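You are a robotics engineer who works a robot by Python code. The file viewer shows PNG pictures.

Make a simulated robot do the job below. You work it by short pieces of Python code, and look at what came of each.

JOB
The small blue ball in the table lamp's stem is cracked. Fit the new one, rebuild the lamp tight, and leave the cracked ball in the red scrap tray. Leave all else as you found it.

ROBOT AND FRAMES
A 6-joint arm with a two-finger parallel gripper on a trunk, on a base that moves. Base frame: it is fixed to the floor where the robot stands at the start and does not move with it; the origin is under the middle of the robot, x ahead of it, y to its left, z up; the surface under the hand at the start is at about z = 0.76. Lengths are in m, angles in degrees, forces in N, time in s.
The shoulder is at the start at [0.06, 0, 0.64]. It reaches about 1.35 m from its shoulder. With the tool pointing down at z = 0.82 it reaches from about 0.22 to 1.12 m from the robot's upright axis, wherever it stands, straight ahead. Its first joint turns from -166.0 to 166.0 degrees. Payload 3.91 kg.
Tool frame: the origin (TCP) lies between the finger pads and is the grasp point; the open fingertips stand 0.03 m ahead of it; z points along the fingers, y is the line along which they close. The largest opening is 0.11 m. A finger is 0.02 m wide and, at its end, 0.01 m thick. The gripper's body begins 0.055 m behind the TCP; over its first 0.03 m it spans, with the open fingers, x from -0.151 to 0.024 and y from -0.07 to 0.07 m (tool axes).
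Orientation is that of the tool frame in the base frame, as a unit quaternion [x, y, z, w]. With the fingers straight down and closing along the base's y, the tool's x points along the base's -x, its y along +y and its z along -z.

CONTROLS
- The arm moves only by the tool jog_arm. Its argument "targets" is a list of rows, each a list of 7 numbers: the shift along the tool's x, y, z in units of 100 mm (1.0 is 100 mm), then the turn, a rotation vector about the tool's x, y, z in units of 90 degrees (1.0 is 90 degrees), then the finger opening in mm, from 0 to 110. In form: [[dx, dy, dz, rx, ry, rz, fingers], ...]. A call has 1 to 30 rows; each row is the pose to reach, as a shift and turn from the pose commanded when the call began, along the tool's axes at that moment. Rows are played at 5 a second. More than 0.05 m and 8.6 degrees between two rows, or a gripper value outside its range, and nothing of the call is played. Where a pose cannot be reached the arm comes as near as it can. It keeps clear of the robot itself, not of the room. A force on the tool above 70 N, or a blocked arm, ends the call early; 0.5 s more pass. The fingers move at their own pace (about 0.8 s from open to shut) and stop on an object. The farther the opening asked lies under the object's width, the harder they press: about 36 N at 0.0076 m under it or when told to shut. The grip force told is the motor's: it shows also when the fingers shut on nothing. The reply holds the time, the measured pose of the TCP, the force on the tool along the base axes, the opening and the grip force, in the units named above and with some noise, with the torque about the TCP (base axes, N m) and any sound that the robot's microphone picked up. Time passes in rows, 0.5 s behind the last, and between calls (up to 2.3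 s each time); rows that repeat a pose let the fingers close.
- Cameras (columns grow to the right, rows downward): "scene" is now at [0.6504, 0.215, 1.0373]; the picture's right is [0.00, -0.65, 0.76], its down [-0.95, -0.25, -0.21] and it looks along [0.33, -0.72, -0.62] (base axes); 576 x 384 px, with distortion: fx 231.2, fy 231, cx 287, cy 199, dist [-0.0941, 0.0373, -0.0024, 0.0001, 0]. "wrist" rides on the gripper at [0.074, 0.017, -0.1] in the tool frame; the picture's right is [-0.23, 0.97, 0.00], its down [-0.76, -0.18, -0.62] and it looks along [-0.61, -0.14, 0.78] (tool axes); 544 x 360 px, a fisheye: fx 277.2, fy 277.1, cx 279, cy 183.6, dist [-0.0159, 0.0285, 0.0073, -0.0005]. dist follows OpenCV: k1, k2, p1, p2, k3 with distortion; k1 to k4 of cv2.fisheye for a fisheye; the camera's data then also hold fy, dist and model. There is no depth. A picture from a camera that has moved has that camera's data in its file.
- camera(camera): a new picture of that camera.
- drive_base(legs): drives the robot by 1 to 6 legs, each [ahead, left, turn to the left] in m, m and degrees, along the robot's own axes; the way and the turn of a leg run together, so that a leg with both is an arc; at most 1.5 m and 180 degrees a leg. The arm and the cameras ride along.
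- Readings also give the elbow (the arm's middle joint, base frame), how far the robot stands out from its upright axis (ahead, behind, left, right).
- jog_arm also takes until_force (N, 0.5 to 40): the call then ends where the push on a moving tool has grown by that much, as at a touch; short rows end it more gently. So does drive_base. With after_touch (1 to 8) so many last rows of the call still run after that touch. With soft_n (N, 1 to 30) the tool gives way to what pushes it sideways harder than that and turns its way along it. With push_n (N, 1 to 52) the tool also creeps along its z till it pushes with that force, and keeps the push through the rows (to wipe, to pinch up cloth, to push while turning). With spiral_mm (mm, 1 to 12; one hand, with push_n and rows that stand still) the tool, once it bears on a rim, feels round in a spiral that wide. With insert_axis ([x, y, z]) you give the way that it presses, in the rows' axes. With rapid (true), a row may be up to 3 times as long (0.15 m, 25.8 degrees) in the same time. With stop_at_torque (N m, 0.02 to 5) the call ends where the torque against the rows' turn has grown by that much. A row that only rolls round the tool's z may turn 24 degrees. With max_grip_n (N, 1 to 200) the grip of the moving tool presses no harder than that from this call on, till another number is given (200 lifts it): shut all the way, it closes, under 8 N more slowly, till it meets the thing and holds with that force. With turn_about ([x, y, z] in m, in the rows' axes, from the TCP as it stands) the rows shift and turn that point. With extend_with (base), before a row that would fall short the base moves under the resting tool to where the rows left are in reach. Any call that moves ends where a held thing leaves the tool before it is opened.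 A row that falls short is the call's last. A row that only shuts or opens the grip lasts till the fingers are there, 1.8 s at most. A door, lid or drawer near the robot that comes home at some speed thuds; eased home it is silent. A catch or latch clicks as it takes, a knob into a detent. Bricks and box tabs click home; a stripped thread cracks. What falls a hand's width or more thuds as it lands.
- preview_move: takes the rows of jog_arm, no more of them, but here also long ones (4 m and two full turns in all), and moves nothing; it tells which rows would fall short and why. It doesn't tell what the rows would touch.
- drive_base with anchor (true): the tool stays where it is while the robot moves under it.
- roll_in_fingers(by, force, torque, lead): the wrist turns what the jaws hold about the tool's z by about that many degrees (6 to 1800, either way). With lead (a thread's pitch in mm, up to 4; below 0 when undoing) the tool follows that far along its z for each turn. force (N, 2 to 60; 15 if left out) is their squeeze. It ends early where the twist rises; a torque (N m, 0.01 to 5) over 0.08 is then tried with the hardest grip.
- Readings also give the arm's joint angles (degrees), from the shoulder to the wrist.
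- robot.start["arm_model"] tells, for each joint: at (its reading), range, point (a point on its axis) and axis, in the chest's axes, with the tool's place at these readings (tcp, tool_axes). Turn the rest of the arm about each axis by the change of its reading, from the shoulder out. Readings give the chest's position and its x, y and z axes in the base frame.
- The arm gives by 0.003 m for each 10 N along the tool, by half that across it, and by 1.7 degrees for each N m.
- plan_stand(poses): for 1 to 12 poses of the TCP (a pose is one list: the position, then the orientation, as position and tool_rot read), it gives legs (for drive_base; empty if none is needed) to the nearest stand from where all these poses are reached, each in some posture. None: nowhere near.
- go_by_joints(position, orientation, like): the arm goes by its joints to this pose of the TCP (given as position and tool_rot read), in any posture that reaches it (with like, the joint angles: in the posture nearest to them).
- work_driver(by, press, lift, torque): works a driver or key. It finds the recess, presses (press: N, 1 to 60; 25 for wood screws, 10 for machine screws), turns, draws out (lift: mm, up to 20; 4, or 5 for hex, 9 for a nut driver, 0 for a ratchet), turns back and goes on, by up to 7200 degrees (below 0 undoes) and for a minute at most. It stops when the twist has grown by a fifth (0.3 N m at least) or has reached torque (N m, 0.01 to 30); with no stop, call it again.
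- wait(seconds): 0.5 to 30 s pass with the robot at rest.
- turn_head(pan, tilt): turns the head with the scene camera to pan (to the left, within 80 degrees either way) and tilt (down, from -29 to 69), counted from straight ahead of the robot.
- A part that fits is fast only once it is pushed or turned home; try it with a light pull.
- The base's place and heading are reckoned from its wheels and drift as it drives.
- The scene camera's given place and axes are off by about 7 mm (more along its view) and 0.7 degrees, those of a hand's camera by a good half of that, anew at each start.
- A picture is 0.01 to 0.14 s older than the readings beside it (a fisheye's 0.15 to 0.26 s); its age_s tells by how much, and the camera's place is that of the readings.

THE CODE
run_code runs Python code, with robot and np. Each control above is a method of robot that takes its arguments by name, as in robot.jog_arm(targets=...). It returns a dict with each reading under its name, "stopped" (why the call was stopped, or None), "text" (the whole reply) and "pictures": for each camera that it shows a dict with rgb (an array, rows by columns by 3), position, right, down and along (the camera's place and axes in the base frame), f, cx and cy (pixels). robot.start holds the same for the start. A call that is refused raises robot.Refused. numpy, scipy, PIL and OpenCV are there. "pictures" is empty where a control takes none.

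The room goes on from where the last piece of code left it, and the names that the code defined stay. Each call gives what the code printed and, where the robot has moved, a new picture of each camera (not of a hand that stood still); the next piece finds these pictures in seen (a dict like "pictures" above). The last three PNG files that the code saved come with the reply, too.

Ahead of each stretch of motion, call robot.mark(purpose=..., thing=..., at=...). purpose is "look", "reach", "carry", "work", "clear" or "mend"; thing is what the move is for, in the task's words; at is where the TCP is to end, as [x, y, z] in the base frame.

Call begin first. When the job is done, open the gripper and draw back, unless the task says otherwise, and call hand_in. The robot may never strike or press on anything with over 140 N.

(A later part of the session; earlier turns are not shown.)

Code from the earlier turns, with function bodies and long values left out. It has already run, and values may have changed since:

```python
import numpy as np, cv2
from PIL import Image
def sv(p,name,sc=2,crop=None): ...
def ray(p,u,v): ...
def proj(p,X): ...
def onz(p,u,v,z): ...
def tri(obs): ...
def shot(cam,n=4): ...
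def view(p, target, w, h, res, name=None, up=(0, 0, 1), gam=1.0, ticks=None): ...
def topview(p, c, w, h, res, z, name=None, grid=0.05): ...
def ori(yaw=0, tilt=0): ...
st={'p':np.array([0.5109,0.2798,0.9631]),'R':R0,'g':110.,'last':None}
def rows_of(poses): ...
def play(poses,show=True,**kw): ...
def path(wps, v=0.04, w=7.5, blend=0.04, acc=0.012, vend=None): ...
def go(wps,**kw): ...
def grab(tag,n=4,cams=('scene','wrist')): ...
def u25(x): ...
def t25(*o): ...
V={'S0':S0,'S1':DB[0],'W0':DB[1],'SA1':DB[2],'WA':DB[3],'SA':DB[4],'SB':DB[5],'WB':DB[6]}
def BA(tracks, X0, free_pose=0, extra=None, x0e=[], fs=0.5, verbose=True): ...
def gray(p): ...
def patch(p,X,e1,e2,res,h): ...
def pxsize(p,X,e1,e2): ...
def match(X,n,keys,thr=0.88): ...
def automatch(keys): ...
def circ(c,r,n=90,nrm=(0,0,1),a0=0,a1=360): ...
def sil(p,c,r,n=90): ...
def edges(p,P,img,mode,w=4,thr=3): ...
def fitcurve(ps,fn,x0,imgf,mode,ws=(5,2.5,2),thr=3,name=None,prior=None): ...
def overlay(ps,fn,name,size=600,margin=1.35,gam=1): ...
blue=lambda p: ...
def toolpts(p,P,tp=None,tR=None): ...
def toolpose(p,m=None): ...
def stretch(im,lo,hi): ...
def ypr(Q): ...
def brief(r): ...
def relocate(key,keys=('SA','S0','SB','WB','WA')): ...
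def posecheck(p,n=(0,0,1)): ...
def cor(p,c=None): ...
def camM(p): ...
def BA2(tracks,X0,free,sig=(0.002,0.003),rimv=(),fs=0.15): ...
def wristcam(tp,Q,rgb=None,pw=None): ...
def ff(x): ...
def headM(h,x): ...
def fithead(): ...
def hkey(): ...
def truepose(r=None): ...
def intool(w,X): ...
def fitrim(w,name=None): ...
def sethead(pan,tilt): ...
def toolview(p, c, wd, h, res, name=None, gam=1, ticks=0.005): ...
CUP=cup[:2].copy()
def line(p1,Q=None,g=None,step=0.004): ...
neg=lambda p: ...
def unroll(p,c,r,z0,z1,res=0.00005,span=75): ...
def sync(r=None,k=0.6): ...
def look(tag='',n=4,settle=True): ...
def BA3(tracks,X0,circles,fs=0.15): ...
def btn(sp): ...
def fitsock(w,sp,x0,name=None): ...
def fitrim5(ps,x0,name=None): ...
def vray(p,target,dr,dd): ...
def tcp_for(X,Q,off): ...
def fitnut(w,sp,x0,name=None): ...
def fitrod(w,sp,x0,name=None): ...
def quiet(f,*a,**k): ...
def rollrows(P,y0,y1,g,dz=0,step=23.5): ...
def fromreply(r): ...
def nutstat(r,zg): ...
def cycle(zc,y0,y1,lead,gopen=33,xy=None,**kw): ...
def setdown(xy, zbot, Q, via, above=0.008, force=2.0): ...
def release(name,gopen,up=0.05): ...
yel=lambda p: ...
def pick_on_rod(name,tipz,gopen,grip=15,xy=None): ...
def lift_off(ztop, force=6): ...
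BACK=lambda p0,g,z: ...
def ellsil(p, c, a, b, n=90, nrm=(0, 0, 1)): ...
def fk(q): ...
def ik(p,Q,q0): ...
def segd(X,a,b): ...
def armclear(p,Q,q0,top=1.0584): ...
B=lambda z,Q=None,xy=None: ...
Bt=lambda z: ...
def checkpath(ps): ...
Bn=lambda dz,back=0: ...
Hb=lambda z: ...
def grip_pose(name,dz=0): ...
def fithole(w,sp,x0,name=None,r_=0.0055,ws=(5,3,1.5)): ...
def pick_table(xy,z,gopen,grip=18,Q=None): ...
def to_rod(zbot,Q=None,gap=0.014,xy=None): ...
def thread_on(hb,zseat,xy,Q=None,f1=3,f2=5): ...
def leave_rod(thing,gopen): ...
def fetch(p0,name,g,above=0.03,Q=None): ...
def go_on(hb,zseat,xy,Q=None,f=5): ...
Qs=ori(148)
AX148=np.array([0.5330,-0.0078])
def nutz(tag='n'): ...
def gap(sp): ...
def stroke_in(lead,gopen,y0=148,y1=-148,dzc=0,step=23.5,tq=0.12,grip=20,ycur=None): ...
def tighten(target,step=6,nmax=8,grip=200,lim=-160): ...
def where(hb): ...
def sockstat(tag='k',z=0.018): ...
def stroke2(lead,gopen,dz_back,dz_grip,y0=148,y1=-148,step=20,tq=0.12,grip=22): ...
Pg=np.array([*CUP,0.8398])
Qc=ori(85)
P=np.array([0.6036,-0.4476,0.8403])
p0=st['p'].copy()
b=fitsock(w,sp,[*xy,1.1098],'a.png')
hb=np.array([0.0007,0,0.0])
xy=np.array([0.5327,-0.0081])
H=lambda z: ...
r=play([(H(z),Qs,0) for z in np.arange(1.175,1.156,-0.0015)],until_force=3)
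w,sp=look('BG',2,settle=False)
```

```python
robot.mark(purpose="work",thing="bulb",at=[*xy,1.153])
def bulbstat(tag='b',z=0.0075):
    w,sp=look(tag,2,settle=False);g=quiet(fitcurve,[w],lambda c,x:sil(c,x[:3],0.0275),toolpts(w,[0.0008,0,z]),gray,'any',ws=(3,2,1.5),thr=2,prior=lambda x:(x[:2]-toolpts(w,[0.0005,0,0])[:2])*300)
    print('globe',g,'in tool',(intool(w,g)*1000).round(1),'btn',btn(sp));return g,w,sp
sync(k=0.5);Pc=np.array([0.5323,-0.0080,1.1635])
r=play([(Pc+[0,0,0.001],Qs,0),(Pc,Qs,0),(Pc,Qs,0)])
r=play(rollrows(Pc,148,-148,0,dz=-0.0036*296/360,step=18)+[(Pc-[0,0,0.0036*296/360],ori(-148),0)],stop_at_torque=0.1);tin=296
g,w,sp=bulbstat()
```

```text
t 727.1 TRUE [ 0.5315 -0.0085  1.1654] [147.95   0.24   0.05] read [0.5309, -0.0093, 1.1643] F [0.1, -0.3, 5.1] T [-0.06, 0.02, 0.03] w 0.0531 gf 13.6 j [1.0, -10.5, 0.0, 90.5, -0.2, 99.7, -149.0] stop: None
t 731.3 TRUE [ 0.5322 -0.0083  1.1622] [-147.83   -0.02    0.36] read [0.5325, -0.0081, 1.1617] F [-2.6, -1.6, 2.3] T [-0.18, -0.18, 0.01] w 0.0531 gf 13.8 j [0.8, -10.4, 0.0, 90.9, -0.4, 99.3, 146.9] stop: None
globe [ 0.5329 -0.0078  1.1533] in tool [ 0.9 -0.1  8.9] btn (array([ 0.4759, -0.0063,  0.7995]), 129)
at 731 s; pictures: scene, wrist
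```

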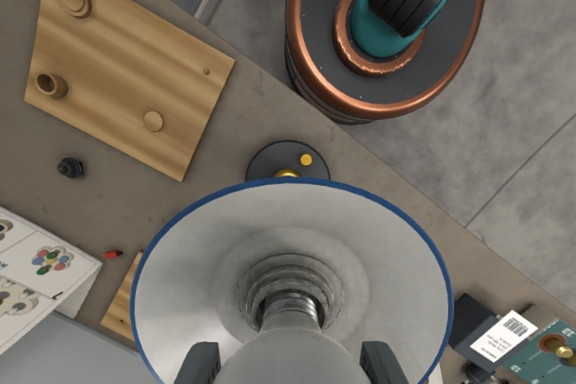

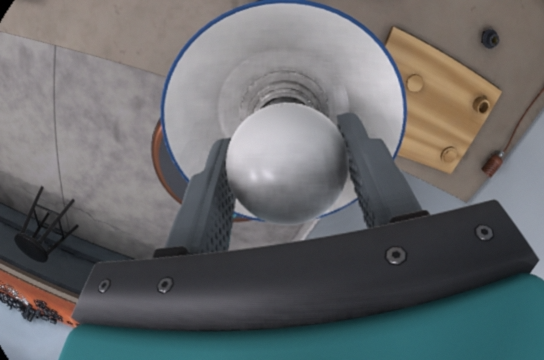

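```python
for i in range(4):
    rem=g[2]-1.1457
    r=stroke2(0.00363,63,0.0005 if i==0 else 0,0.0005 if i==0 else 0,step=20 if rem>0.005 else 11,tq=0.1,grip=16);tin+=296
    g,w,sp=bulbstat(z=0.008)
    if r['stopped'] or g[2]<1.143: break
```

```text
t 740.2 TRUE [ 0.5322 -0.0079  1.1582] [-147.93   -0.11   -0.06] read [0.5329, -0.0084, 1.158] F [1.1, -0.2, 0.4] T [0.05, 0.05, 0.03] w 0.0532 gf 12.9 j [1.0, -10.5, 0.0, 91.3, -0.1, 99.2, 147.0] stop: None
globe [ 0.5325 -0.0076  1.1504] in tool [ 0.5 -0.1  7.8] btn (array([ 0.4757, -0.0063,  0.7995]), 128)
t 751.1 TRUE [ 0.5325 -0.0073  1.1556] [-147.81   -0.33   -0.07] read [0.534, -0.007, 1.1549] F [0.5, 2.4, 1.0] T [0.17, 0.13, 0.02] w 0.0536 gf 13.3 j [0.9, -10.5, 0.0, 91.6, -0.2, 99.1, 146.9] stop: None
globe [ 0.5325 -0.0072  1.1476] in tool [ 0.1 -0.1  8. ] btn (array([ 0.4758, -0.0063,  0.7995]), 128)
t 760.3 TRUE [ 0.5328 -0.0091  1.1532] [-42.74  -0.18  -0.46] read [0.533, -0.0083, 1.1537] F [1.5, 0.8, 0.7] T [0.03, -0.11, -0.13] w 0.0536 gf 13.7 j [0.8, -10.6, 0.0, 91.9, -0.4, 98.7, 41.9] stop: stopped in row 20: the torque grew by the amount asked; the commanded pose is now the measured one
   >> stopped in row 20: the torque grew by the amount asked; the commanded pose is now the measured one
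globe [ 0.5323 -0.0087  1.1457] in tool [ 0.6 -0.   7.5] btn (array([ 0.4774, -0.0057,  0.7995]), 9)
at 760 s; pictures: scene, wrist
```

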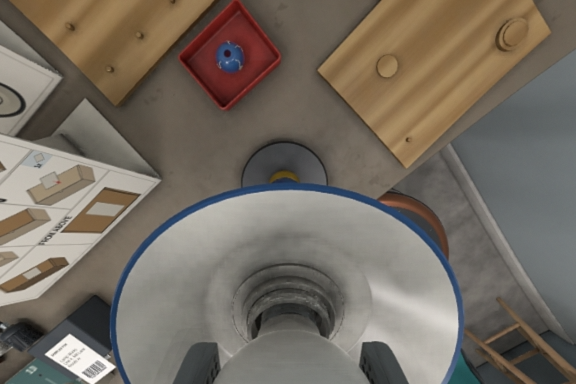

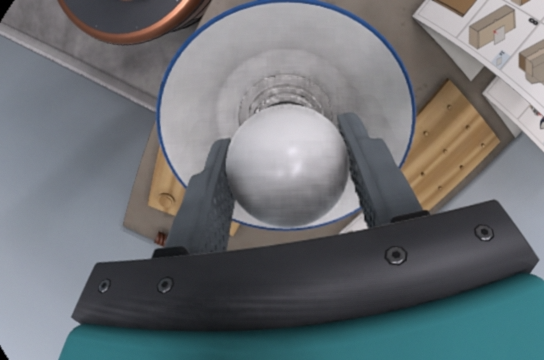

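```python
print(tighten(0.17,step=4,nmax=5,grip=20))
g,w,sp=bulbstat(z=0.0075)
```

```text
cmd -46.7 yaw -46.1 T [-0.17, 0.19, 0.07] F [-1.6, -2.4, 0.5] w 0.0531 [ 0.4778 -0.0066] None []
cmd -50.7 yaw -49.8 T [-0.03, 0.02, 0.1] F [0.9, -0.2, -0.8] w 0.0531 [ 0.476  -0.0064] None []
cmd -51.9 yaw -51.9 T [0.01, -0.05, -0.04] F [0.0, 0.4, 0.4] w 0.0531 [ 0.4761 -0.0063] stopped in row 4: the torque grew by the amount asked; the commanded pose is now the measured one []
True
globe [ 0.5321 -0.0086  1.1456] in tool [ 0.6 -0.   7.5] btn (array([ 0.476 , -0.0062,  0.7995]), 10)
at 763 s; pictures: scene, wrist
```

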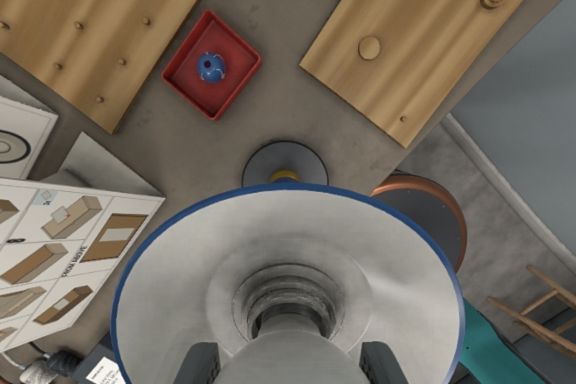

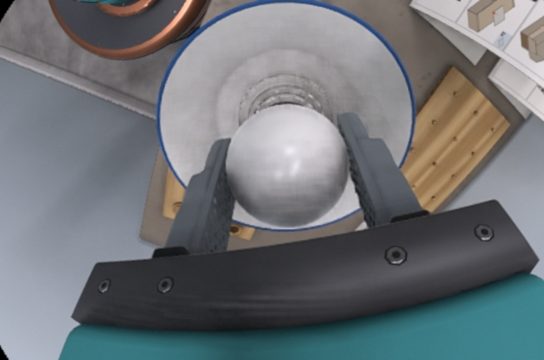

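```python
print(st['last']['text'])
P=st['p'].copy();y=ypr(st['R'])[0]
r=play([(P,ori(y-0.7),0),(P,ori(y-1.4),0),(P,ori(y-1.4),0),(P,ori(y-1.4),0)])
```

```text
t: 763.3
position: [0.5327, -0.0083, 1.1536]
tool_rot: [0.438, 0.899, -0.002, -0.001]
force: [0.0, 0.4, 0.4]
wrist_torque: [0.01, -0.05, -0.04]
gripper_width: 0.0531
gripper_force: 21.0
joint angles: [1.0, -10.6, 0.0, 91.9, -0.1, 98.7, 51.0]
elbow: [-0.0024, 0.0022, 1.2319]
joints allow a turn about the tool's z of: [120.0, -220.0]
robot x, y, heading: [0.0036, 0.0029, -0.1]
stands out: [0.633, 0.305, 0.305, 0.305]
chest position: [0.0608, -0.0006, 0.6393]
chest axes: [[1.0, 0.0, -0.0021], [0.0, 1.0, 0.0], [0.0021, 0.0, 1.0]]
head pan, tilt: [-0.1, 15.1]
stopped in row 4: the torque grew by the amount asked; the commanded pose is now the measured one
t 764.2 TRUE [ 0.5325 -0.0089  1.1531] [-52.16  -0.06  -0.34] read [0.5327, -0.0082, 1.1536] F [1.0, -0.3, -0.3] T [0.0, -0.02, 0.39] w 0.0531 gf 20.4 j [0.9, -10.6, 0.0, 91.9, -0.2, 98.7, 51.2] stop: None
   >> mean force: [0.13, -0.87, 0.19]
at 764 s; pictures: scene, wrist
```

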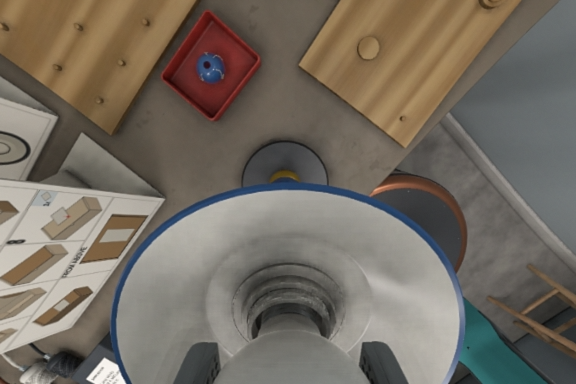

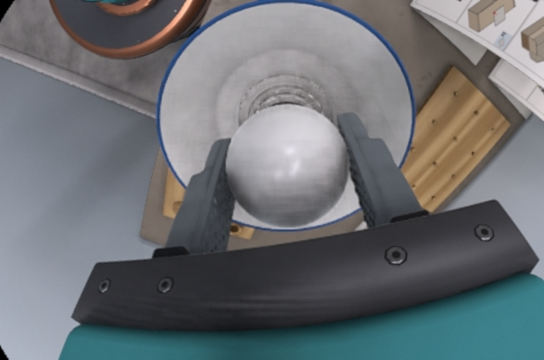

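```python
robot.mark(purpose="clear",thing="bulb",at=[0.511,0.28,1.0])
P=st['p'].copy();Qr=ori(-52)
play([(P,Qr,68),(P,Qr,72)],show=False,max_grip_n=200)
sync(k=0.5)
r=go([(P+[0,0,0.085],Qr,76),([0.52,0.17,1.235],ori(-15),100),([0.511,0.28,1.12],ori(0),110),([0.511,0.28,1.0],ori(0),110)],blend=0.045)
robot.mark(purpose="look",thing="table lamp",at=[0.511,0.28,1.0])
r=robot.turn_head(pan=-72,tilt=12);st['last']=r;st['head']=r['head pan, tilt']
w,sp=look('END',6,settle=False)
a=view(cor(V['S1']),[0.532,-0.008,0.97],0.2,0.44,0.0004,gam=0.8,ticks=0.02);b_=view(cor(sp),[0.532,-0.008,0.97],0.2,0.44,0.0004,gam=0.8,ticks=0.02)
Image.fromarray(np.hstack([a,b_])).save('a.png')
a=view(cor(V['S1']),[0.532,-0.008,1.04],0.07,0.13,0.00012,gam=0.8,ticks=0.01);b_=view(cor(sp),[0.532,-0.008,1.04],0.07,0.13,0.00012,gam=0.8,ticks=0.01)
Image.fromarray(np.hstack([a,b_])).save('b.png');print(btn(sp),btn(V['S1']))
```

```text
t 769.5 TRUE [0.5092 0.2788 1.0004] [ 0.2   0.11 -0.17] read [0.5094, 0.2789, 1.0001] F [-0.8, 0.0, 0.6] T [0.02, 0.01, 0.03] w 0.1092 gf 0.0 j [-32.0, -6.6, 0.0, 104.3, -0.1, 82.3, 31.8] stop: None
(array([ 0.476 , -0.0062,  0.7995]), 118) (array([ 0.4757, -0.0062,  0.7995]), 112)
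at 771 s; pictures: scene, wrist, a.png, b.png
```

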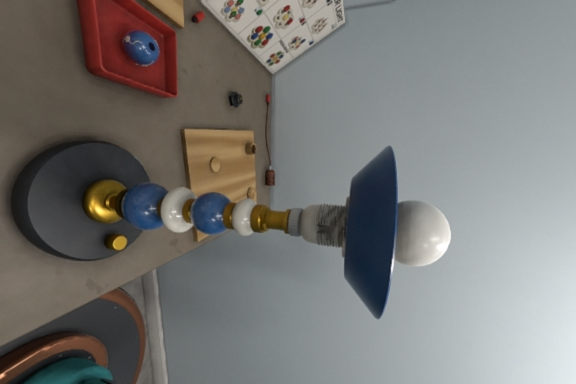

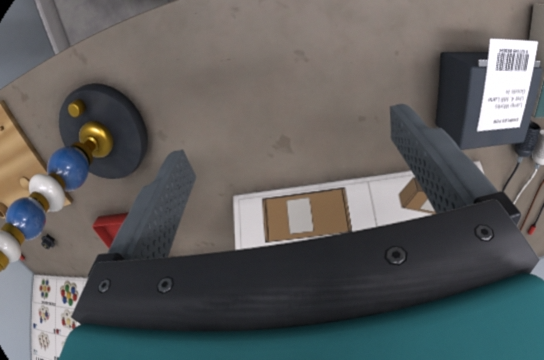

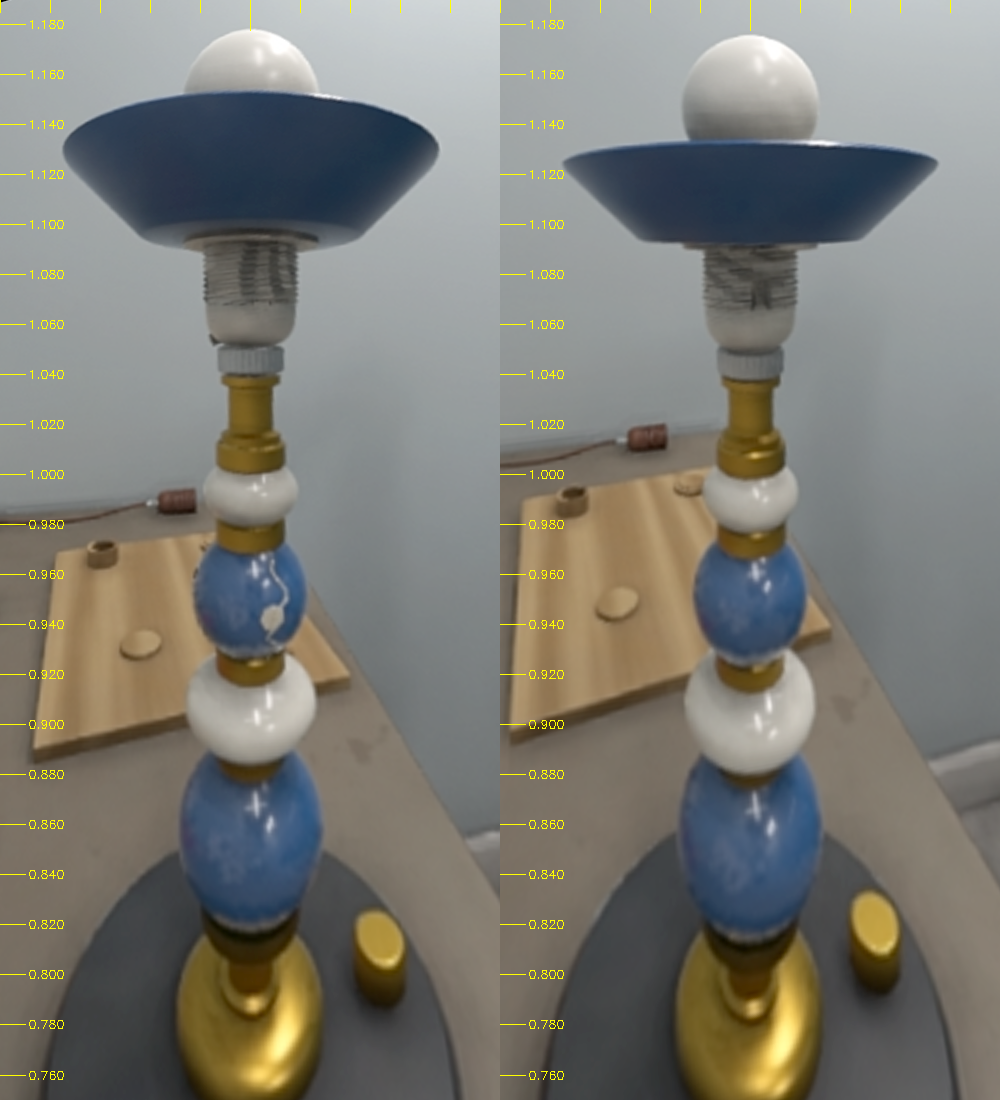

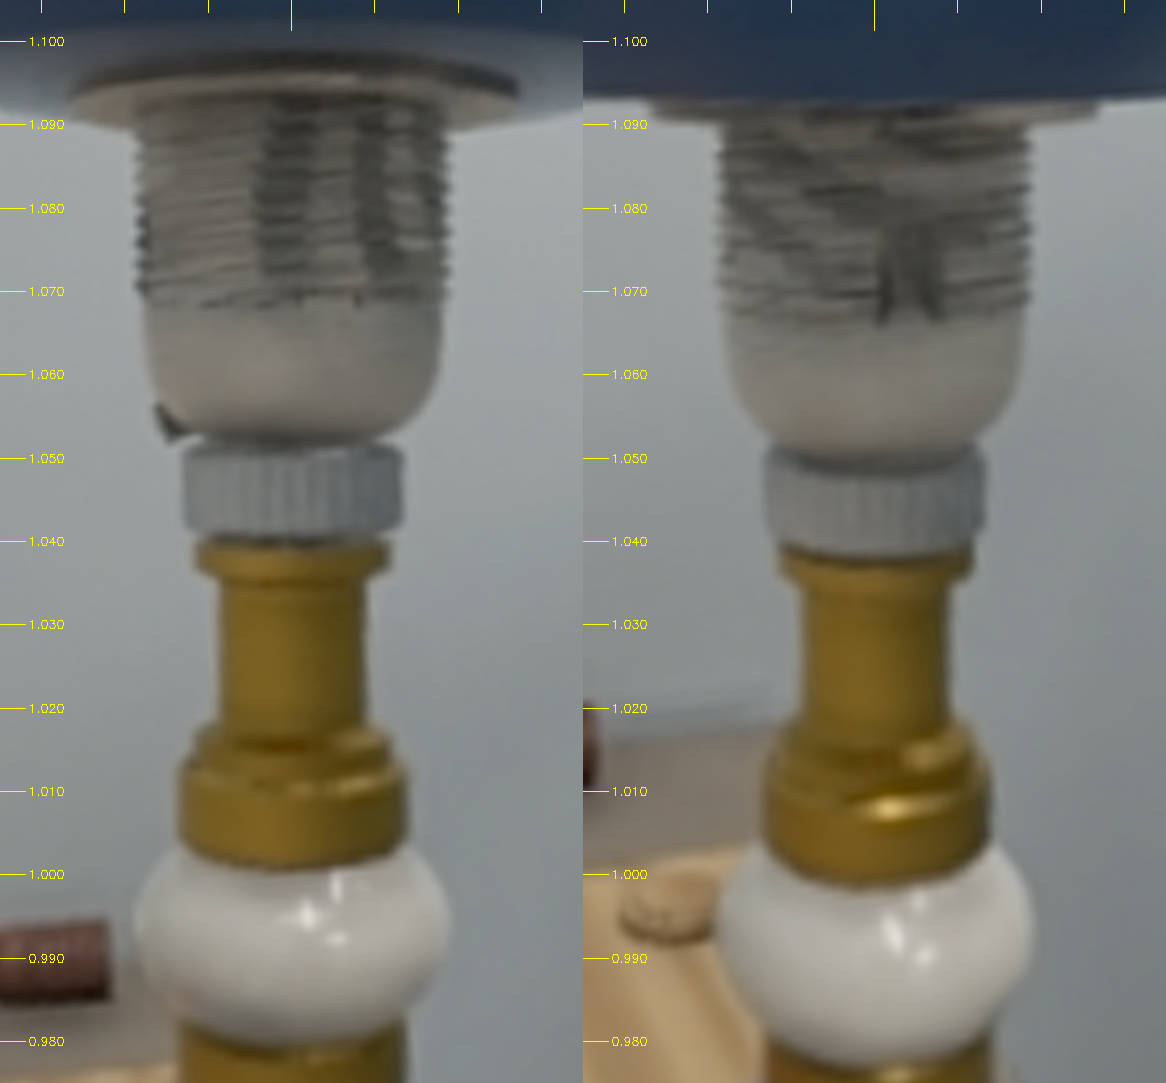

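Request:
hand_in()

```text
Handed in.
```

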